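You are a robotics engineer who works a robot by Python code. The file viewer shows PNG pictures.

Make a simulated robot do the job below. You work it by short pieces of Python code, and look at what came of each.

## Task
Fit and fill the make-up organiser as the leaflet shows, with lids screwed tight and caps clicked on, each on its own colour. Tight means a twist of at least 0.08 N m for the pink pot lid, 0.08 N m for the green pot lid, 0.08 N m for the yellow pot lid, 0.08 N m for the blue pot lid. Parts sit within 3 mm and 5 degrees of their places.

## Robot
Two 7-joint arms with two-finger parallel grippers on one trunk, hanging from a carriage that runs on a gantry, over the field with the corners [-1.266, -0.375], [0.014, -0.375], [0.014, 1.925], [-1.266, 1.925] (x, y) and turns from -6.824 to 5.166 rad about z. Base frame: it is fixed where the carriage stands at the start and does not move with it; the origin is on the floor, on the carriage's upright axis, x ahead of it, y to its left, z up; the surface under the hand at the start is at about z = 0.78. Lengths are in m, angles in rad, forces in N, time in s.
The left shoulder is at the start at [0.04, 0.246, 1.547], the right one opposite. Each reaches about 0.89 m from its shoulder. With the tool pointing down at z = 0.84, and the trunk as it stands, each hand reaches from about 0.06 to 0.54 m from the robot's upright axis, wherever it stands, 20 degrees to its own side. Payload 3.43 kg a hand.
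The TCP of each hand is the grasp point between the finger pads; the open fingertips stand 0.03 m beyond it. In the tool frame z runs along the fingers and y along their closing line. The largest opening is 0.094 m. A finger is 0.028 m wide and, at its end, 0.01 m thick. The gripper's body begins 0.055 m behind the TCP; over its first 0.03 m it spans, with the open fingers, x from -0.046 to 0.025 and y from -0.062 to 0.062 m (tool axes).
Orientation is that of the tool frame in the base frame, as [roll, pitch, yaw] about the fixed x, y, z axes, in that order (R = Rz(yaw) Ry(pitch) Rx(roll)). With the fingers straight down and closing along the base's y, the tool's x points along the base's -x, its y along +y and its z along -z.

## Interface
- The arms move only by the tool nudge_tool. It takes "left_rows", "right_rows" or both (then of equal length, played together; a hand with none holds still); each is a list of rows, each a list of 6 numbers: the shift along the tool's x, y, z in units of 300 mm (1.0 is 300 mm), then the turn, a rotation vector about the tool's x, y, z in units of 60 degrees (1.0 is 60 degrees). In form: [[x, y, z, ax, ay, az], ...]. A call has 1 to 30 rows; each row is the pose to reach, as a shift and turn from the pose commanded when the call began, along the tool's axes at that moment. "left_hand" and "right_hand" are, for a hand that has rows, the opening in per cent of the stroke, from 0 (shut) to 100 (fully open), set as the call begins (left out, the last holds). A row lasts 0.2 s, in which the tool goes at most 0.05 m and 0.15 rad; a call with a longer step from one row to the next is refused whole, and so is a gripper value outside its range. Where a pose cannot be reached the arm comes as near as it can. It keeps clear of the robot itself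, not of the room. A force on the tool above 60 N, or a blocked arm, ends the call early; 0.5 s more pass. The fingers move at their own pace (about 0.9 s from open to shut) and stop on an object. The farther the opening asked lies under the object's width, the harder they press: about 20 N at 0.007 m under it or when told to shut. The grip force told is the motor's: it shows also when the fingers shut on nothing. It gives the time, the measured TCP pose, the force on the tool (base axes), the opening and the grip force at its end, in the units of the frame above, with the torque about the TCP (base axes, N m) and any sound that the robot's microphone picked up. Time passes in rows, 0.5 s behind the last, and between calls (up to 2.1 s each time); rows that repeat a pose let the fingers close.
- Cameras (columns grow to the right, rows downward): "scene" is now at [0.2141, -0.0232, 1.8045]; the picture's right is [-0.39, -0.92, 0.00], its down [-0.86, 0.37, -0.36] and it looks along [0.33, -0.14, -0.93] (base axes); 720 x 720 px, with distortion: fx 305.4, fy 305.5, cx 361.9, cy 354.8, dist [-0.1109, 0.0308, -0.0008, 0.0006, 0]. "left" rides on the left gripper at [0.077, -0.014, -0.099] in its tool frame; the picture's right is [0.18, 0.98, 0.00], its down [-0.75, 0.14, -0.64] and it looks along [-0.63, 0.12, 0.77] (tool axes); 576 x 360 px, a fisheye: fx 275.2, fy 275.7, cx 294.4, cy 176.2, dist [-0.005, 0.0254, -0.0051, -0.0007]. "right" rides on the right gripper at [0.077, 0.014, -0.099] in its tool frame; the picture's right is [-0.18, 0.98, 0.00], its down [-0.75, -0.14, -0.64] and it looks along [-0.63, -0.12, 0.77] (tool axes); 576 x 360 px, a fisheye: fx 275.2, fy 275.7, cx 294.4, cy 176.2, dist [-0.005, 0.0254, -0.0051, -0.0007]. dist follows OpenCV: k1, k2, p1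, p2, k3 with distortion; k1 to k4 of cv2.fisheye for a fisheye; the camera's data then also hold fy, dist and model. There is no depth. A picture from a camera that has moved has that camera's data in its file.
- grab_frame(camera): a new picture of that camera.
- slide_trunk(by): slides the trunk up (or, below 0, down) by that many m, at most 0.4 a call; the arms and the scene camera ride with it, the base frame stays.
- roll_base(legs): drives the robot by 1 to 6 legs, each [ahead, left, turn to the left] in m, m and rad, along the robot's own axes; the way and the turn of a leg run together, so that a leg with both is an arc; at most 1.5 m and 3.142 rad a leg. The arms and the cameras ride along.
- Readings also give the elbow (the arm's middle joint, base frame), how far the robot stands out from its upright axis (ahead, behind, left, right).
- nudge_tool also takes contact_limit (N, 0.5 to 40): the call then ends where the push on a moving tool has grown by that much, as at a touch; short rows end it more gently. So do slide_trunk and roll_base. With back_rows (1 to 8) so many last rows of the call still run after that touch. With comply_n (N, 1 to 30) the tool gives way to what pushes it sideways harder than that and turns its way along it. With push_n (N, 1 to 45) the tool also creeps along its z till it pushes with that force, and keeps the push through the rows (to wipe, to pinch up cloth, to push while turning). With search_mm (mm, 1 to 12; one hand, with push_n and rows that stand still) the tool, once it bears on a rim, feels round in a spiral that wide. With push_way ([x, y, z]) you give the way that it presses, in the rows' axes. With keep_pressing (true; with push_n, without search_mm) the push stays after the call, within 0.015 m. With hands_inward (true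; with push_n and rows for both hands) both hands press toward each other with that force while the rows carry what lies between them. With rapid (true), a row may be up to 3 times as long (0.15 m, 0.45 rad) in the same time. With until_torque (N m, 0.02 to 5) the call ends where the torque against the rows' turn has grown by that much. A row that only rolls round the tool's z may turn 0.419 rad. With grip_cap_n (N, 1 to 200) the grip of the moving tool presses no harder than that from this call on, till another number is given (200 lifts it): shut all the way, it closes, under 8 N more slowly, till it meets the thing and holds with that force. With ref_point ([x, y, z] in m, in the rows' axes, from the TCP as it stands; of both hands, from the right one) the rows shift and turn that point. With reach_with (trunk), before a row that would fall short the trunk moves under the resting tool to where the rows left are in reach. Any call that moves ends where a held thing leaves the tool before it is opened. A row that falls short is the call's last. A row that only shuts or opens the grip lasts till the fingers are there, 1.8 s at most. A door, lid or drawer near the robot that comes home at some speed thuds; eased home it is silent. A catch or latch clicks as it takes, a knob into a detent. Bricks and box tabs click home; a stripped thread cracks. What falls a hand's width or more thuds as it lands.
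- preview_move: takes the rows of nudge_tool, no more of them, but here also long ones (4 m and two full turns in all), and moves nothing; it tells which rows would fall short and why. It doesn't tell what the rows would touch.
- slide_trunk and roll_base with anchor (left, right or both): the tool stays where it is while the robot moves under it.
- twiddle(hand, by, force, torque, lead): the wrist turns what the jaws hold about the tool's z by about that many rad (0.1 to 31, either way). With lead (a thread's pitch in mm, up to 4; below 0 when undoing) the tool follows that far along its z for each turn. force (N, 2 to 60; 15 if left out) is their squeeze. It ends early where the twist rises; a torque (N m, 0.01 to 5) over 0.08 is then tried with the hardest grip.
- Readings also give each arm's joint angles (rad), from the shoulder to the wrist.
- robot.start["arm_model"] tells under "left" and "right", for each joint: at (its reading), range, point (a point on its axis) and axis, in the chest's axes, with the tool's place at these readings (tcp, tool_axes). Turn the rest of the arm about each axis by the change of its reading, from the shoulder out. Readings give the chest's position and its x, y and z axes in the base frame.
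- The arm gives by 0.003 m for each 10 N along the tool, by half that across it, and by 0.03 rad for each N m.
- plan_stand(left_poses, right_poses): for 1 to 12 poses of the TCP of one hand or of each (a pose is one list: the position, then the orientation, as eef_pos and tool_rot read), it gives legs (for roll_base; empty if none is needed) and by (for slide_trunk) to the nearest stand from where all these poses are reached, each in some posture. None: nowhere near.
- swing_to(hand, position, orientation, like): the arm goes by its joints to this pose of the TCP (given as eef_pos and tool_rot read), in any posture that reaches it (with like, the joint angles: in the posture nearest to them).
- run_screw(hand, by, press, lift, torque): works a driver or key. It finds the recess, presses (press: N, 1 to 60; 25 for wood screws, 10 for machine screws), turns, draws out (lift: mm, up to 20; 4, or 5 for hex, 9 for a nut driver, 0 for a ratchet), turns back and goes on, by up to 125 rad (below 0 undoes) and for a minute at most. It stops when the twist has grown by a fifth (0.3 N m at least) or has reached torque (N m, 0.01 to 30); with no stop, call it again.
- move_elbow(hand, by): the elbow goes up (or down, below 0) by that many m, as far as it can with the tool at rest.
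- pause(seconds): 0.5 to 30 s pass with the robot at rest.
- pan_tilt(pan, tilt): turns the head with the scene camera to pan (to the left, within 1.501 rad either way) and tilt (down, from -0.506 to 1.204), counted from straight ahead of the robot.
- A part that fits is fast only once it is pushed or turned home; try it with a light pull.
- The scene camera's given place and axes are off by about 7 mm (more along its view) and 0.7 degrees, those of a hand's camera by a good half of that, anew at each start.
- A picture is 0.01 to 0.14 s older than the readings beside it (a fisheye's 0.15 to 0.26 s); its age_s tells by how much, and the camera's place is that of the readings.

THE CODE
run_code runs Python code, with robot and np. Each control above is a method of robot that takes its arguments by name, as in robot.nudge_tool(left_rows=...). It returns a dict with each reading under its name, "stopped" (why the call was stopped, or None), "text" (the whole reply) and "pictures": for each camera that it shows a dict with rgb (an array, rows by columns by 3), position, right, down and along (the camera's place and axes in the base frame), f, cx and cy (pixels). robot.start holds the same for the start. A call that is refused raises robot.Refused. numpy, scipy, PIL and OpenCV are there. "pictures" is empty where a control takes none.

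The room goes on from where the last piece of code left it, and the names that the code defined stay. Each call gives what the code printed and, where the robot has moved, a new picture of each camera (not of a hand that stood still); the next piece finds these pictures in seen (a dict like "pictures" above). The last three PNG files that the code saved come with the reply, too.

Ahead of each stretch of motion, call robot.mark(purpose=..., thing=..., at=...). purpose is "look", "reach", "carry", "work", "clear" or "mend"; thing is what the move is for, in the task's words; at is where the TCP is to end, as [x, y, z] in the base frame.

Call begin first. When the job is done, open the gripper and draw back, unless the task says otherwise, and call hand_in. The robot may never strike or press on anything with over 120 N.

Request:
begin()

```text
The code runs in /workdir/runs/start0.
t: 0.0
left_eef_pos: [0.3878, -0.0687, 1.1133]
left_tool_rot: [3.141, 0.0, 3.141]
left_ft_force: [-0.5, 0.1, -0.1]
left_moment: [-0.02, 0.01, -0.01]
left_grip_width: 0.094
left_finger_force: 0.0
left_joint angles: [0.216, -0.138, -0.794, 1.621, 0.197, -1.876, 0.613]
left_elbow: [0.1319, 0.1765, 1.226]
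right_eef_pos: [0.2587, -0.2946, 1.0439]
right_tool_rot: [-3.141, -0.001, -3.141]
right_ft_force: [-0.3, 0.2, -0.5]
right_moment: [0.0, -0.01, 0.0]
right_grip_width: 0.0942
right_finger_force: 0.0
right_joint angles: [0.152, 1.037, -0.773, 2.089, -1.332, -0.745, 2.25]
right_elbow: [0.0919, -0.5273, 1.3642]
trunk travel left (down, up): [-0.7, 0.081]
robot x, y, heading: [-0.0009, -0.0014, -0.0]
stands out: [0.44, 0.094, 0.311, 0.609]
chest position: [-0.0003, -0.0013, 1.5462]
chest axes: [[1.0, 0.0, 0.0], [0.0, 1.0, 0.0], [0.0, 0.0, 1.0]]
head pan, tilt: [-0.405, 1.201]
at 0 s; pictures: scene, right, left
```

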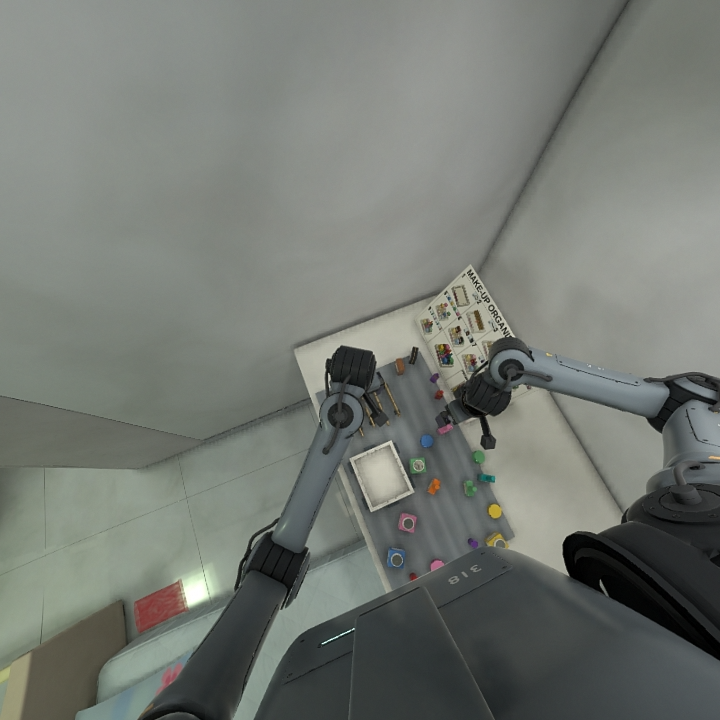

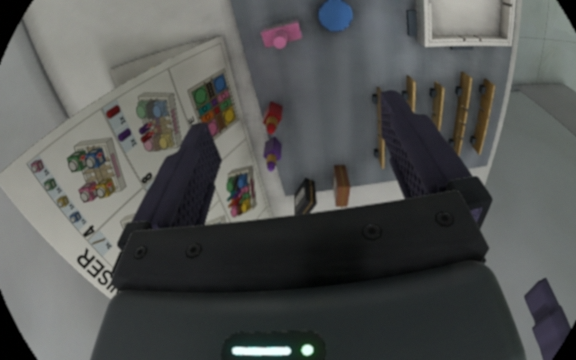

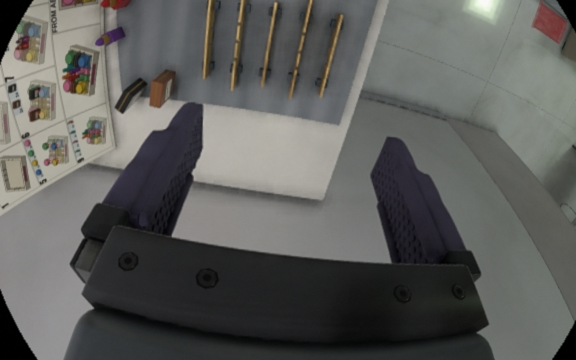

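```python
from PIL import Image
import cv2, os, json
print(os.getcwd())
S=robot.start
print(S.keys())
for k,v in S['pictures'].items():
    print(k,{a:b for a,b in v.items() if a!='rgb'})
print(json.dumps(S['arm_model'],default=lambda o:np.array(o).tolist()))
im=S['pictures']['scene']['rgb']
Image.fromarray(im[250:610,280:600]).resize((1280,1440),Image.LANCZOS).save('a.png')
Image.fromarray(S['pictures']['right']['rgb']).resize((1728,1080),Image.LANCZOS).save('b.png')
Image.fromarray(S['pictures']['left']['rgb']).resize((1728,1080),Image.LANCZOS).save('c.png')
```

```text
/workdir/runs/start0
dict_keys(['stopped', 'text', 't', 'left_eef_pos', 'left_tool_rot', 'left_ft_force', 'left_moment', 'left_grip_width', 'left_finger_force', 'left_joint angles', 'left_elbow', 'right_eef_pos', 'right_tool_rot', 'right_ft_force', 'right_moment', 'right_grip_width', 'right_finger_force', 'right_joint angles', 'right_elbow', 'trunk travel left (down, up)', 'robot x, y, heading', 'stands out', 'chest position', 'chest axes', 'head pan, tilt', 'pictures', 'arm_model'])
scene {'position': array([ 0.2141, -0.0232,  1.8045]), 'right': array([-0.3934, -0.9194,  0.    ]), 'down': array([-0.8569,  0.3667, -0.3624]), 'along': array([ 0.3331, -0.1426, -0.932 ]), 'f': 305.4, 'cx': 361.9, 'cy': 354.8, 'fy': 305.5, 'dist': array([-0.1109,  0.0308, -0.0008,  0.0006,  0.    ]), 'model': 'radial', 'age_s': 0.031}
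right {'position': array([ 0.1791, -0.2804,  1.1427]), 'right': array([ 0.1841,  0.9829, -0.0016]), 'down': array([ 0.7538, -0.1401,  0.6421]), 'along': array([ 0.6308, -0.1194, -0.7667]), 'f': 275.2, 'cx': 294.4, 'cy': 176.2, 'fy': 275.7, 'dist': array([-0.005 ,  0.0254, -0.0051, -0.0007]), 'model': 'fisheye', 'age_s': 0.24}
left {'position': array([ 0.3079, -0.0836,  1.2147]), 'right': array([-1.839e-01,  9.829e-01,  1.000e-04]), 'down': array([0.7532, 0.1408, 0.6425]), 'along': array([ 0.6316,  0.1182, -0.7663]), 'f': 275.2, 'cx': 294.4, 'cy': 176.2, 'fy': 275.7, 'dist': array([-0.005 ,  0.0254, -0.0051, -0.0007]), 'model': 'fisheye', 'age_s': 0.192}
{"left": {"at": [0.21642, -0.13788, -0.79378, 1.62211, 0.1974, -1.87675, 0.61296], "range": [[-1.15192, 2.96706], [-0.40143, 2.56563], [-2.56563, 2.56563], [0.03491, 2.51327], [-1.46608, 1.46608], [-2.00713, 2.00713], [-3.00197, 3.00197]], "point": [[0.04, 0.1732, 0.0], [0.04, 0.2462, 0.0], [0.0616, 0.2322, -0.0983], [0.1328, 0.1775, -0.32], [0.3251, -0.0255, -0.2662], [0.386, -0.0684, -0.2427], [0.386, -0.0684, -0.2977]], "axis": [[0.0, -1.0, 0.0], [0.9767, 0.0, 0.2148], [-0.2127, 0.1374, 0.9674], [-0.7171, -0.6945, -0.059], [-0.2464, 0.1734, 0.9535], [-0.5753, -0.8179, 0.0], [0.0, 0.0001, 1.0]], "slides": [false, false, false, false, false, false, false], "tcp": [0.386, -0.0684, -0.4327], "tool_axes": [[-1.0, 0.0, 0.0], [0.0, 1.0, -0.0001], [0.0, -0.0001, -1.0]]}, "right": {"at": [0.15167, 1.03742, -0.7737, 2.08881, -1.33238, -0.7456, 2.2499], "range": [[-1.15192, 2.96706], [-0.40143, 2.56563], [-2.56563, 2.56563], [0.03491, 2.51327], [-1.46608, 1.46608], [-2.00713, 2.00713], [-3.00197, 3.00197]], "point": [[0.04, -0.1732, 0.0], [0.04, -0.2462, 0.0], [0.0478, -0.3337, -0.0511], [0.091, -0.5268, -0.1855], [0.2909, -0.3367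, -0.2559], [0.2576, -0.2955, -0.3134], [0.2576, -0.2955, -0.3684]], "axis": [[0.0, -1.0, 0.0], [-0.9885, 0.0, -0.1511], [0.0768, -0.8611, -0.5026], [0.5977, -0.3637, 0.7145], [0.4619, -0.5723, -0.6776], [0.778, 0.6283, -0.0004], [0.0004, -0.0011, -1.0]], "slides": [false, false, false, false, false, false, false], "tcp": [0.2577, -0.2957, -0.5034], "tool_axes": [[-1.0, -0.0003, -0.0004], [-0.0003, 1.0, -0.0011], [0.0004, -0.0011, -1.0]]}}
at 0 s; pictures: a.png, b.png, c.png
```

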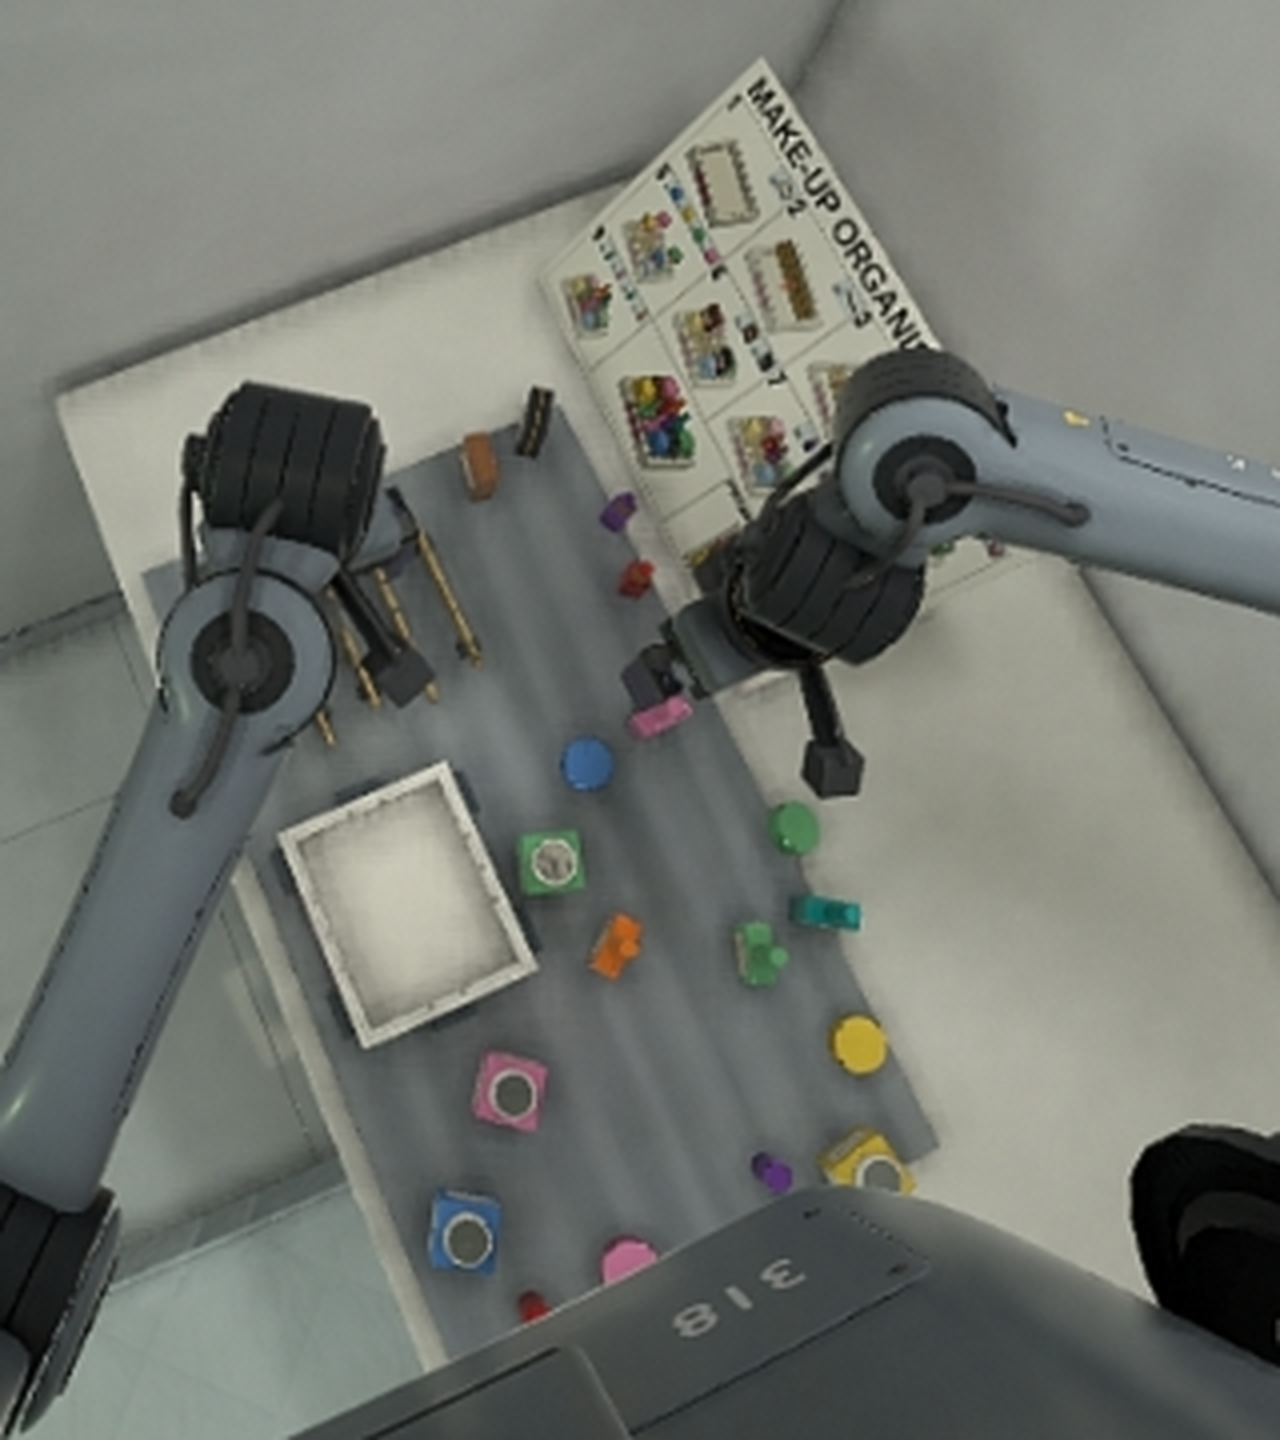

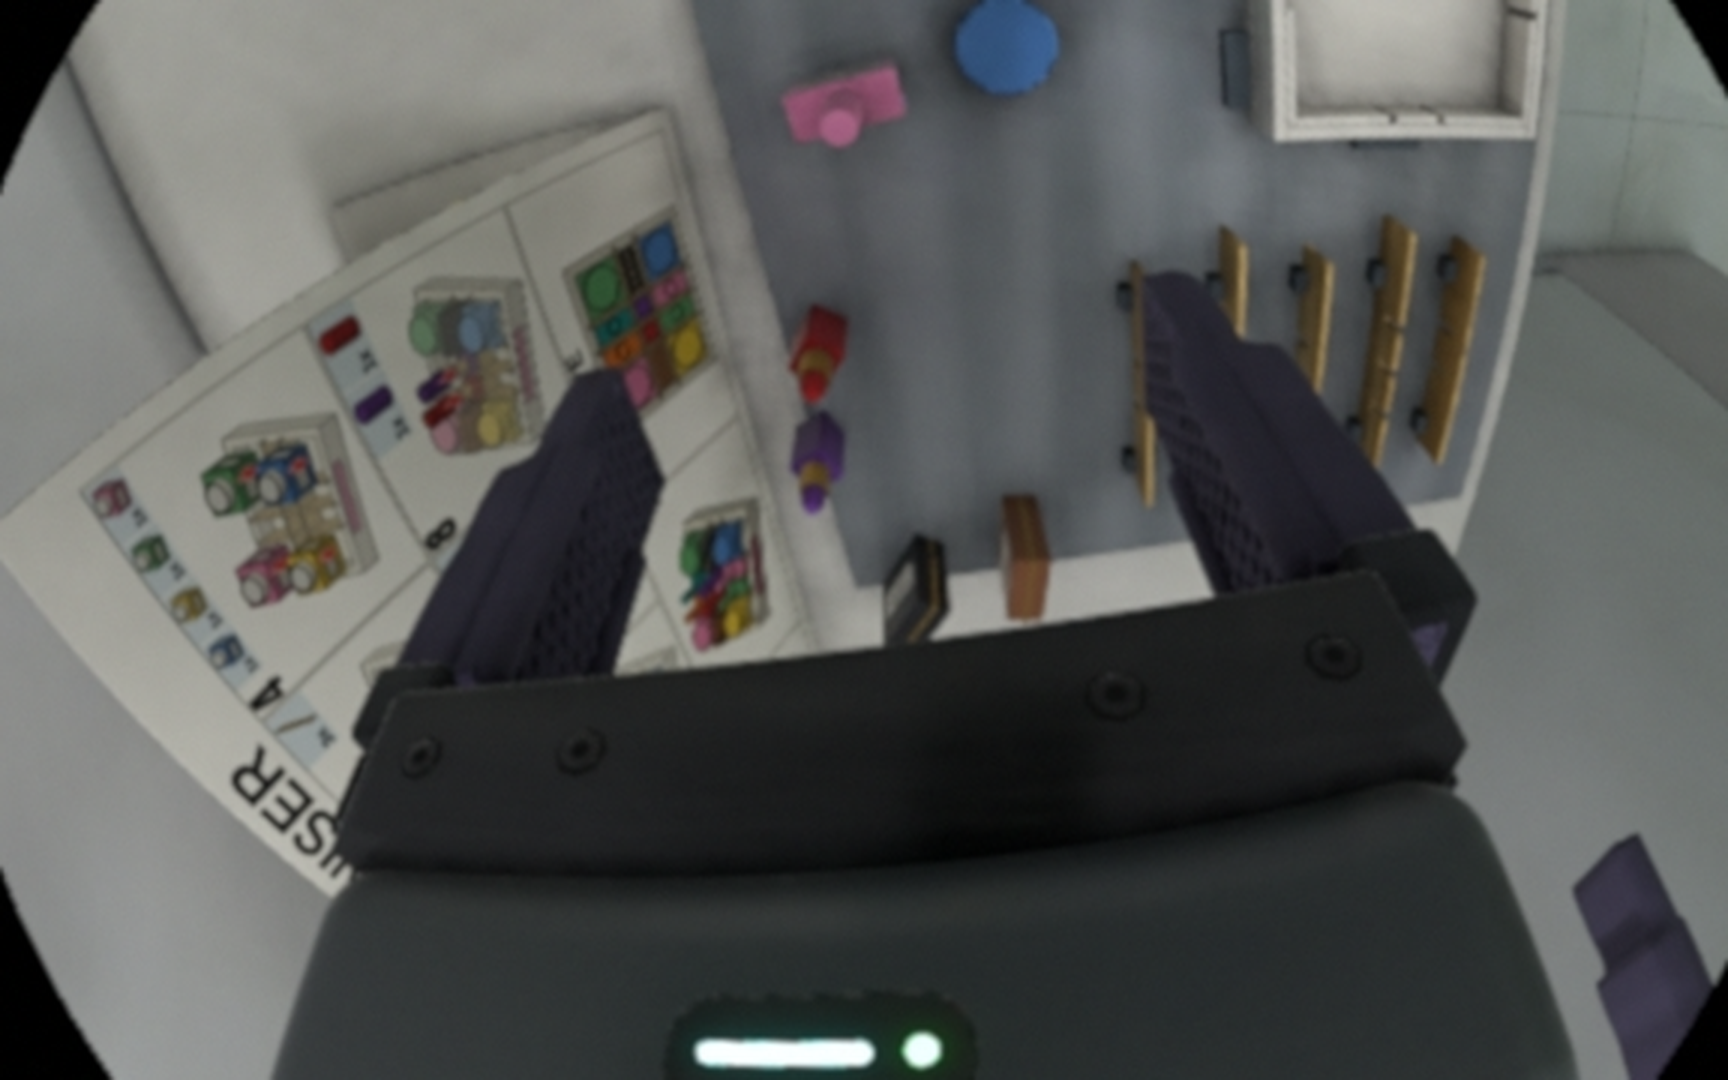

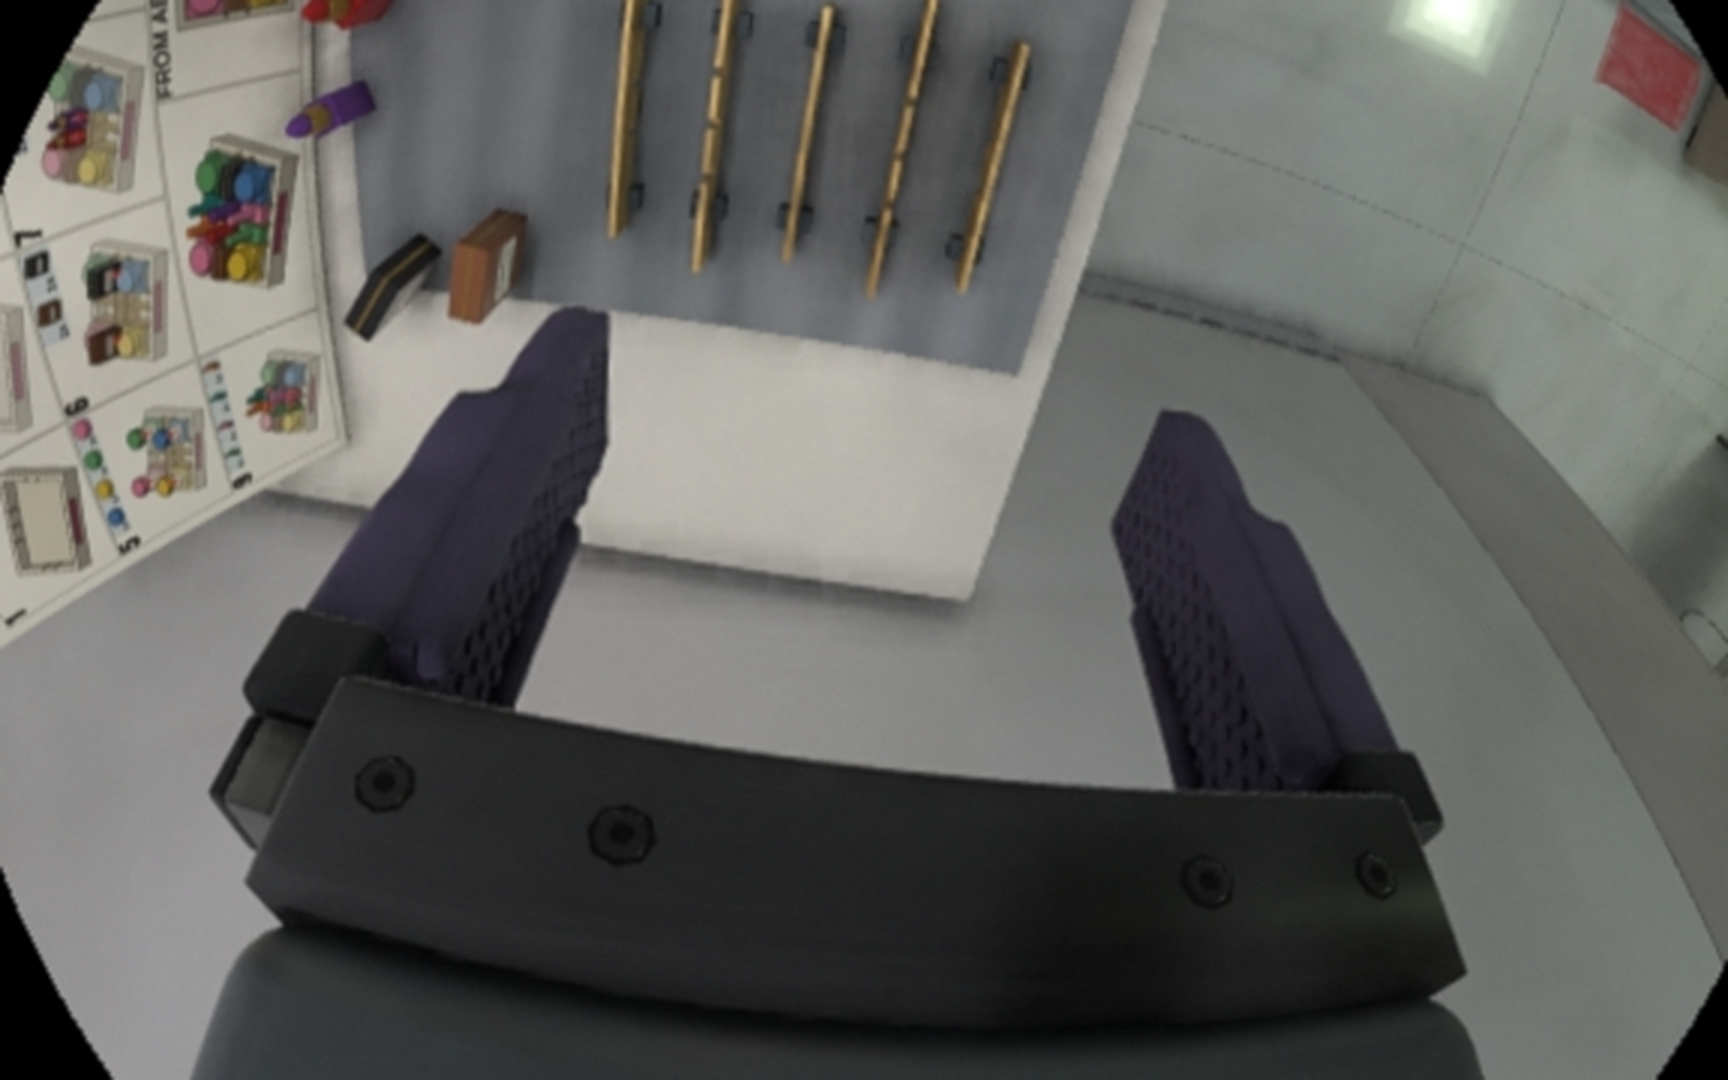

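```python
from scipy.spatial.transform import Rotation as Rot
from PIL import ImageDraw
def camR(p): 
    R=np.array([p['right'],p['down'],p['along']],float).T
    u,s,vt=np.linalg.svd(R); return u@vt
def proj(p,X):
    X=np.asarray(X,float); sh=X.shape[:-1]
    c=(X.reshape(-1,3)-p['position'])@camR(p)
    d=p['dist']
    if p['model']=='fisheye':
        r=np.hypot(c[:,0],c[:,1]); th=np.arctan2(r,c[:,2])
        td=th*(1+d[0]*th**2+d[1]*th**4+d[2]*th**6+d[3]*th**8)
        s=td/np.maximum(r,1e-12); x=c[:,0]*s; y=c[:,1]*s
        x[th>1.5]=1e3
    else:
        a=c[:,0]/c[:,2]; b=c[:,1]/c[:,2]; r2=a*a+b*b
        k=1+d[0]*r2+d[1]*r2**2+d[4]*r2**3
        x=a*k+2*d[2]*a*b+d[3]*(r2+2*a*a); y=b*k+d[2]*(r2+2*b*b)+2*d[3]*a*b
        x[c[:,2]<=0]=1e3
    return np.stack([p['cx']+p['f']*x,p['cy']+p['fy']*y],-1).reshape(sh+(2,))
def ray(p,uv):
    uv=np.asarray(uv,float); sh=uv.shape[:-1]; q=uv.reshape(-1,2)
    x=(q[:,0]-p['cx'])/p['f']; y=(q[:,1]-p['cy'])/p['fy']; d=p['dist']
    if p['model']=='fisheye':
        td=np.hypot(x,y); th=td.copy()
        for i in range(20):
            th=th-(th*(1+d[0]*th**2+d[1]*th**4+d[2]*th**6+d[3]*th**8)-td)/(1+3*d[0]*th**2+5*d[1]*th**4+7*d[2]*th**6+9*d[3]*th**8)
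        s=np.sin(th)/np.maximum(td,1e-12); c=np.stack([x*s,y*s,np.cos(th)],-1)
    else:
        a,b=x.copy(),y.copy()
        for i in range(40):
            r2=a*a+b*b;k=1+d[0]*r2+d[1]*r2**2+d[4]*r2**3
            a,b=(x-2*d[2]*a*b-d[3]*(r2+2*a*a))/k,(y-d[2]*(r2+2*b*b)-2*d[3]*a*b)/k
        c=np.stack([a,b,np.ones_like(a)],-1); c/=np.linalg.norm(c,axis=1)[:,None]
    return (c@camR(p).T).reshape(sh+(3,))
def onz(p,uv,z):
    r=ray(p,uv); t=(z-p['position'][2])/r[...,2]
    return p['position']+r*t[...,None]
def tri(obs):
    A=np.zeros((3,3));b=np.zeros(3)
    for p,uv in obs:
        r=ray(p,uv);M=np.eye(3)-np.outer(r,r);A+=M;b+=M@p['position']
    X=np.linalg.solve(A,b)
    return X,[np.round(proj(p,X)-uv,1) for p,uv in obs]
def ortho(p,x0,x1,y0,y1,z,res=0.0005,grid=0.05,name=None):
    # picture: right = -x ... viewed from the front (+y side): up = -y
    xs=np.arange(x1,x0,-res); ys=np.arange(y0,y1,res)
    X,Y=np.meshgrid(xs,ys); uv=proj(p,np.stack([X,Y,np.full_like(X,z)],-1)).astype(np.float32)
    o=cv2.remap(np.asarray(p['rgb']),uv[...,0],uv[...,1],cv2.INTER_CUBIC)
    o=np.clip(o,0,255).astype(np.uint8)
    im=Image.fromarray(o)
    if grid:
        d=ImageDraw.Draw(im,'RGBA')
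        for x in np.arange(np.ceil(x0/grid)*grid,x1,grid):
            u=(x1-x)/res; d.line([u,0,u,im.size[1]],fill=(255,255,0,60)); d.text((u+2,2),'%.3f'%x,fill=(255,0,0,255))
        for y in np.arange(np.ceil(y0/grid)*grid,y1,grid):
            v=(y-y0)/res; d.line([0,v,im.size[0],v],fill=(255,255,0,60)); d.text((2,v+2),'%.3f'%y,fill=(255,0,0,255))
    if name: im.save(name)
    return im
def grab(cam,n=6):
    ps=[robot.grab_frame(camera=cam)['pictures'][cam] for i in range(n)]
    p=dict(ps[-1]); p['rgb']=np.mean([q['rgb'].astype(np.float32) for q in ps],0).astype(np.float32); return p
def crop(p,u0,u1,v0,v1,s=4,name=None,tick=10,gain=1.0,gamma=1.0):
    a=np.asarray(p['rgb'],np.float32)
    U,V=np.meshgrid(u0+np.arange(int((u1-u0)*s))/s,v0+np.arange(int((v1-v0)*s))/s)
    o=cv2.remap(a,U.astype(np.float32),V.astype(np.float32),cv2.INTER_CUBIC)
    o=255*(np.clip(o*gain,0,255)/255)**gamma
    im=Image.fromarray(o.astype(np.uint8)); d=ImageDraw.Draw(im,'RGBA')
    if tick:
        for u in range(int(np.ceil(u0/tick)*tick),int(u1),tick):
            d.line([(u-u0)*s,0,(u-u0)*s,im.size[1]],fill=(255,255,0,40)); d.text(((u-u0)*s+2,2),str(u),fill=(255,0,0,255))
        for v in range(int(np.ceil(v0/tick)*tick),int(v1),tick):
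            d.line([0,(v-v0)*s,im.size[0],(v-v0)*s],fill=(255,255,0,40)); d.text((2,(v-v0)*s+2),str(v),fill=(255,0,0,255))
    if name: im.save(name)
    return im
def view(p,target,up,fov=0.5,size=(1200,1200),name=None,gain=1.0):
    z=np.asarray(target,float)-p['position']; z/=np.linalg.norm(z)
    x=np.cross(z,up); x/=np.linalg.norm(x); y=np.cross(z,x)
    f=size[0]/2/np.tan(fov/2)
    U,V=np.meshgrid(np.arange(size[0])-size[0]/2,np.arange(size[1])-size[1]/2)
    X=p['position']+z+U[...,None]/f*x+V[...,None]/f*y
    uv=proj(p,X).astype(np.float32)
    o=cv2.remap(np.asarray(p['rgb'],np.float32),uv[...,0],uv[...,1],cv2.INTER_CUBIC)
    im=Image.fromarray(np.clip(o*gain,0,255).astype(np.uint8))
    if name: im.save(name)
    return im
import time
t=time.time()
P0={c:grab(c,8) for c in ['scene','left','right']}
print(time.time()-t)
r=robot.grab_frame(camera='left'); print(r['text'])
ortho(P0['scene'],-0.3,0.65,-0.7,0.1,0.78,res=0.0007,name='a.png')
ortho(P0['right'],0.0,0.65,-0.7,0.1,0.78,res=0.0006,name='b.png')
ortho(P0['left'],0.0,0.65,-0.7,0.1,0.78,res=0.0006,name='c.png')
```

```text
14.093468427658081
taken
at 0 s; pictures: a.png, b.png, c.png
```

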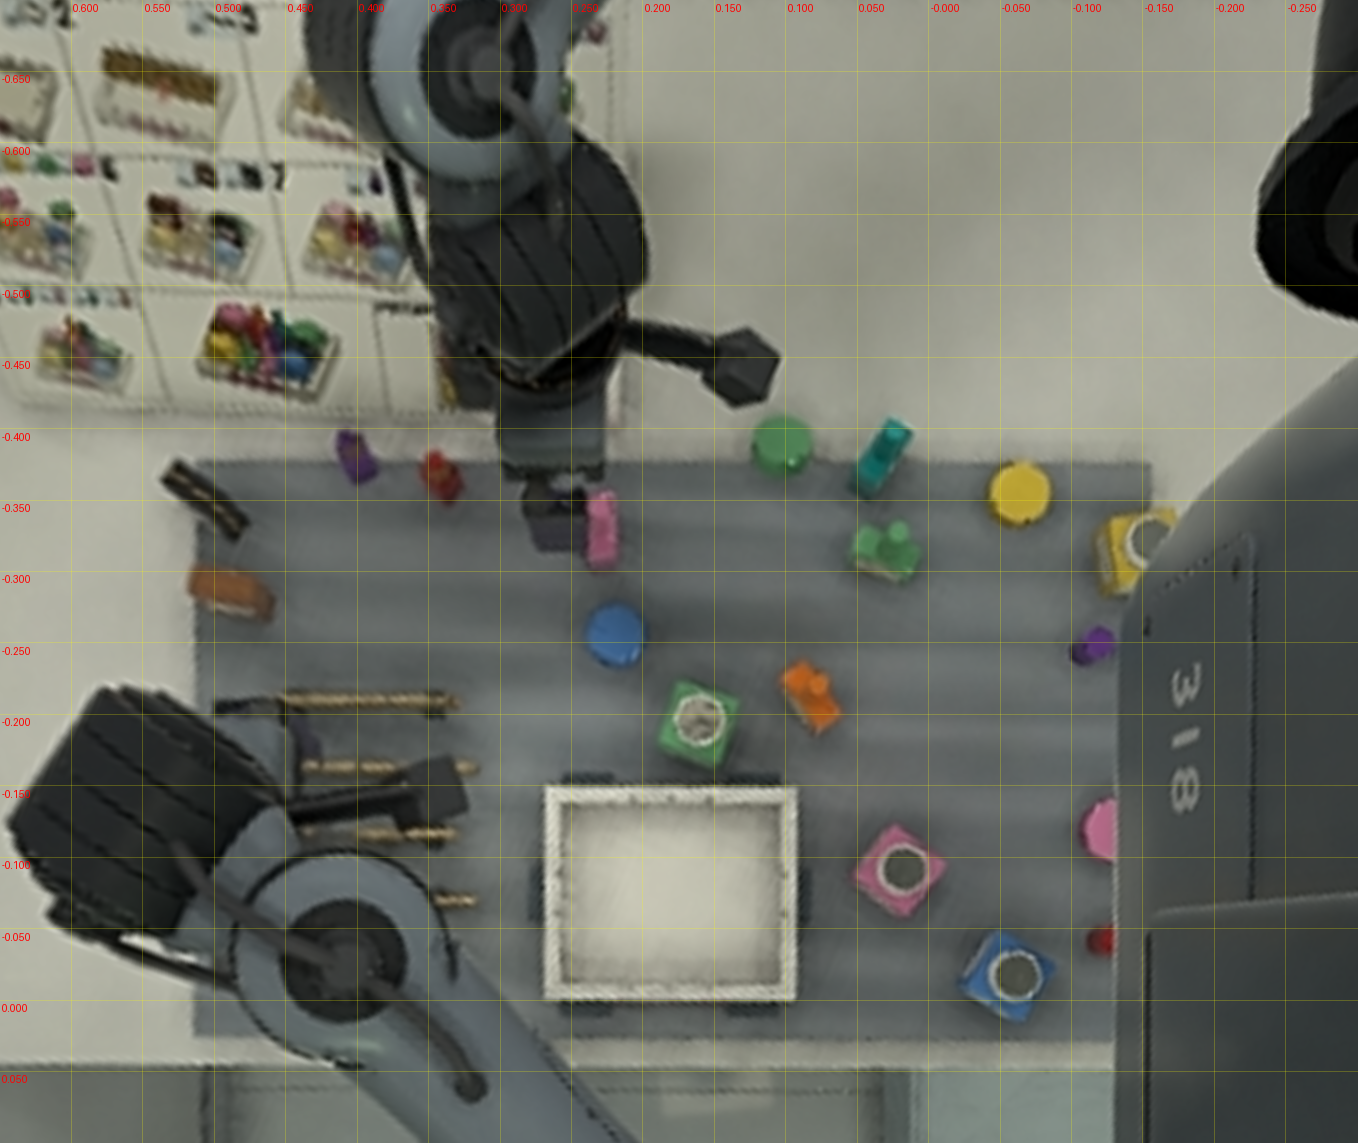

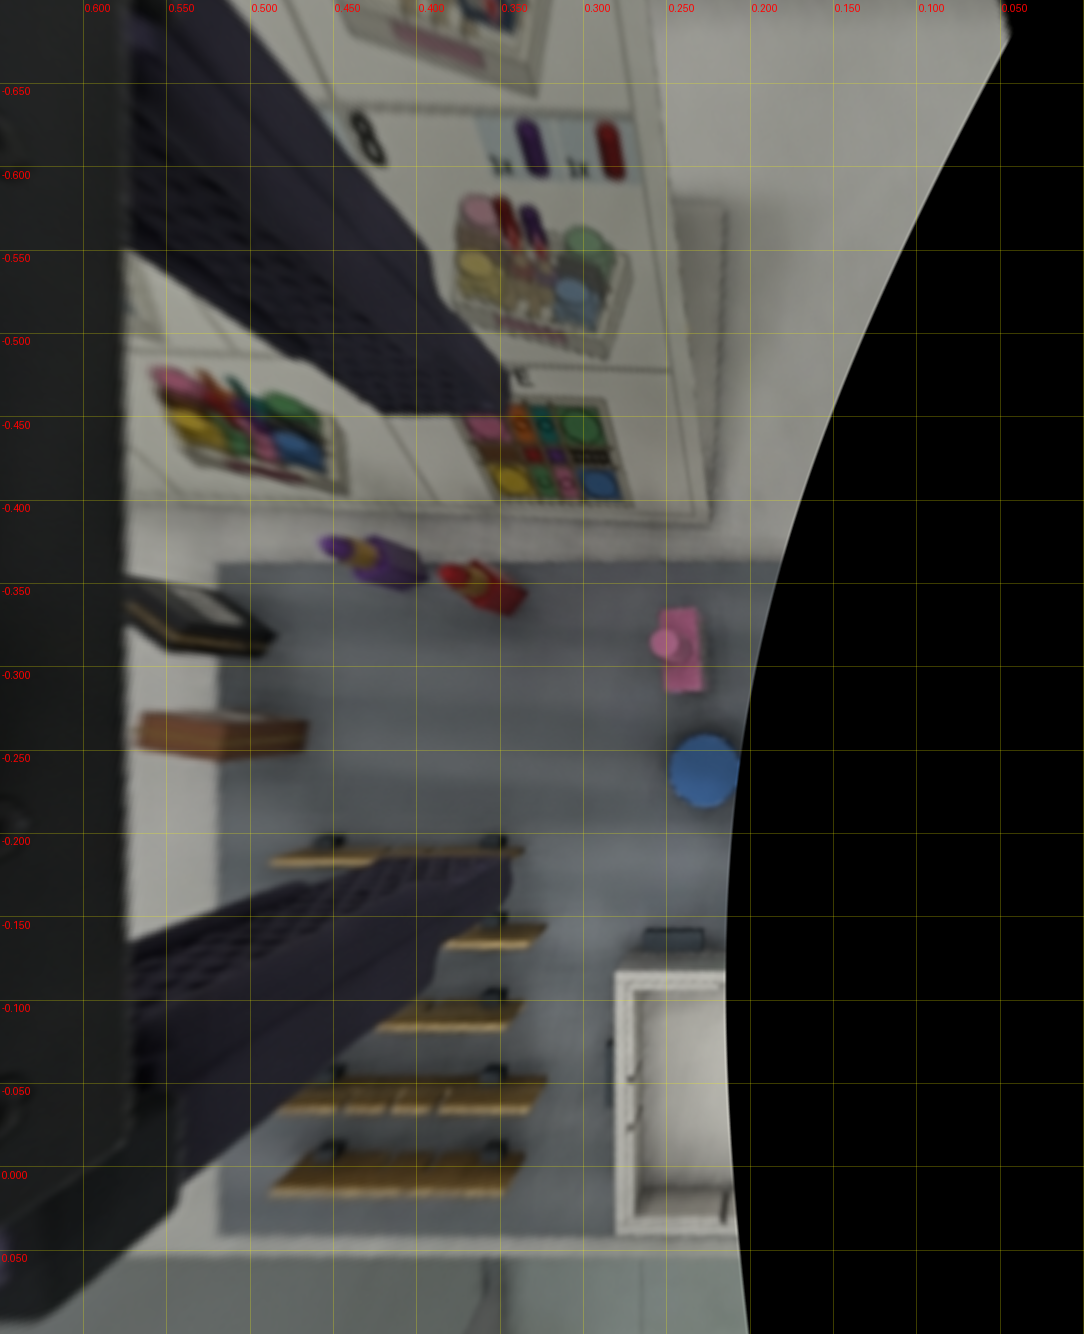

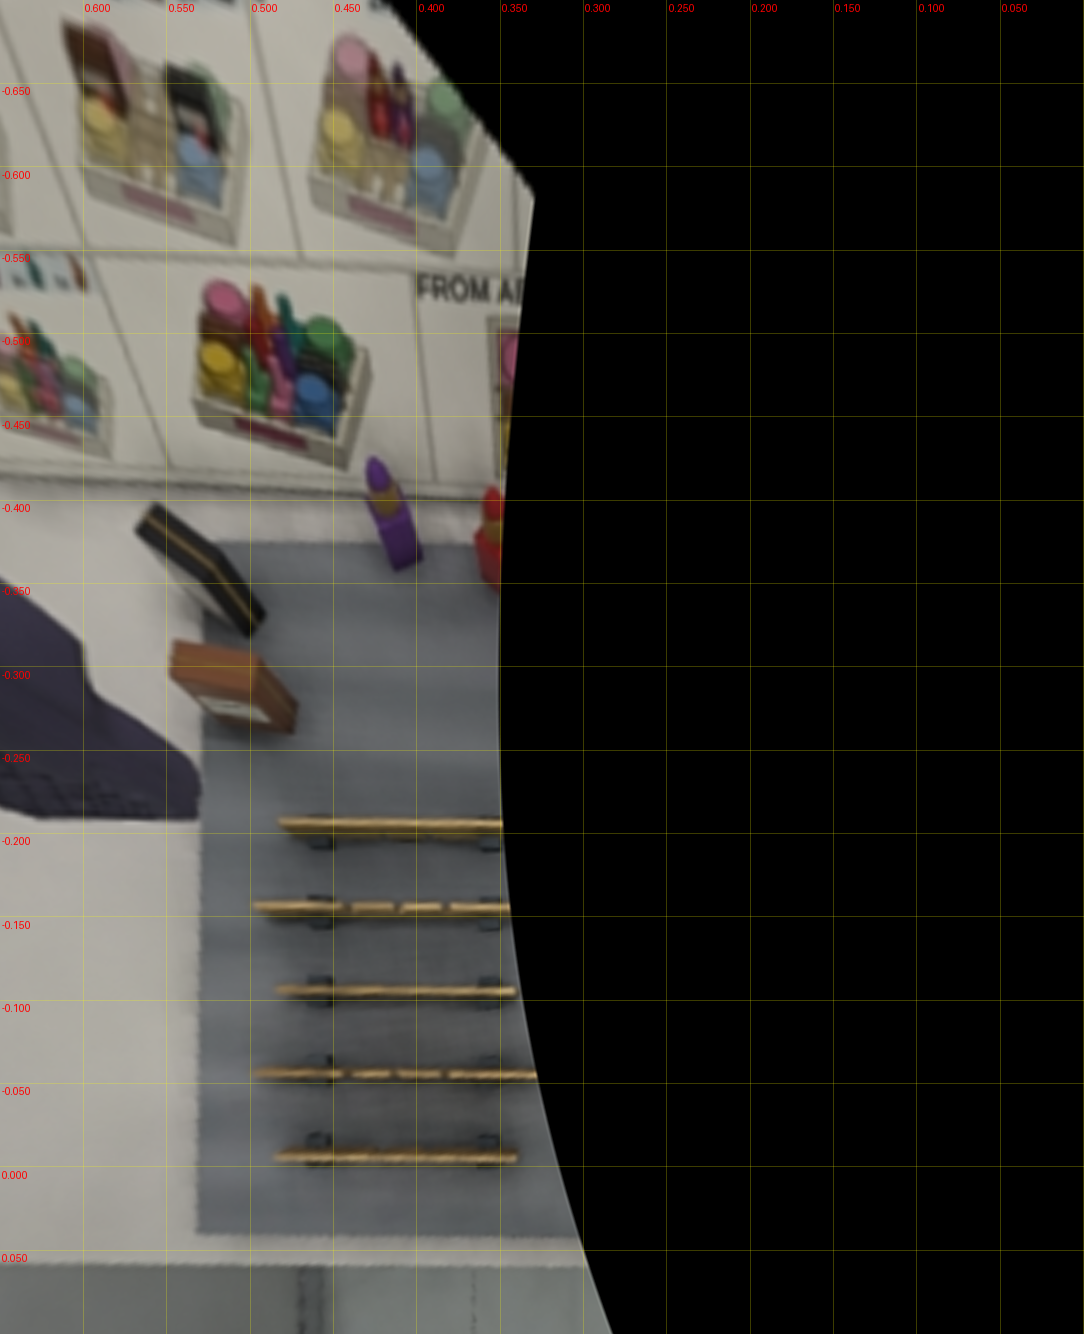

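```python
view(P0['right'],[0.38,-0.47,0.86],[0,-0.5,1],fov=1.5,size=(1500,1300),name='a.png',gain=1.4)
view(P0['left'],[0.50,-0.47,0.86],[0,-0.5,1],fov=0.9,size=(1500,1300),name='b.png',gain=1.3)
view(P0['scene'],[0.42,-0.49,0.88],[0,-1,0.3],fov=0.5,size=(1500,1300),name='c.png',gain=1.3)
```

```text
at 0 s; pictures: a.png, b.png, c.png
```

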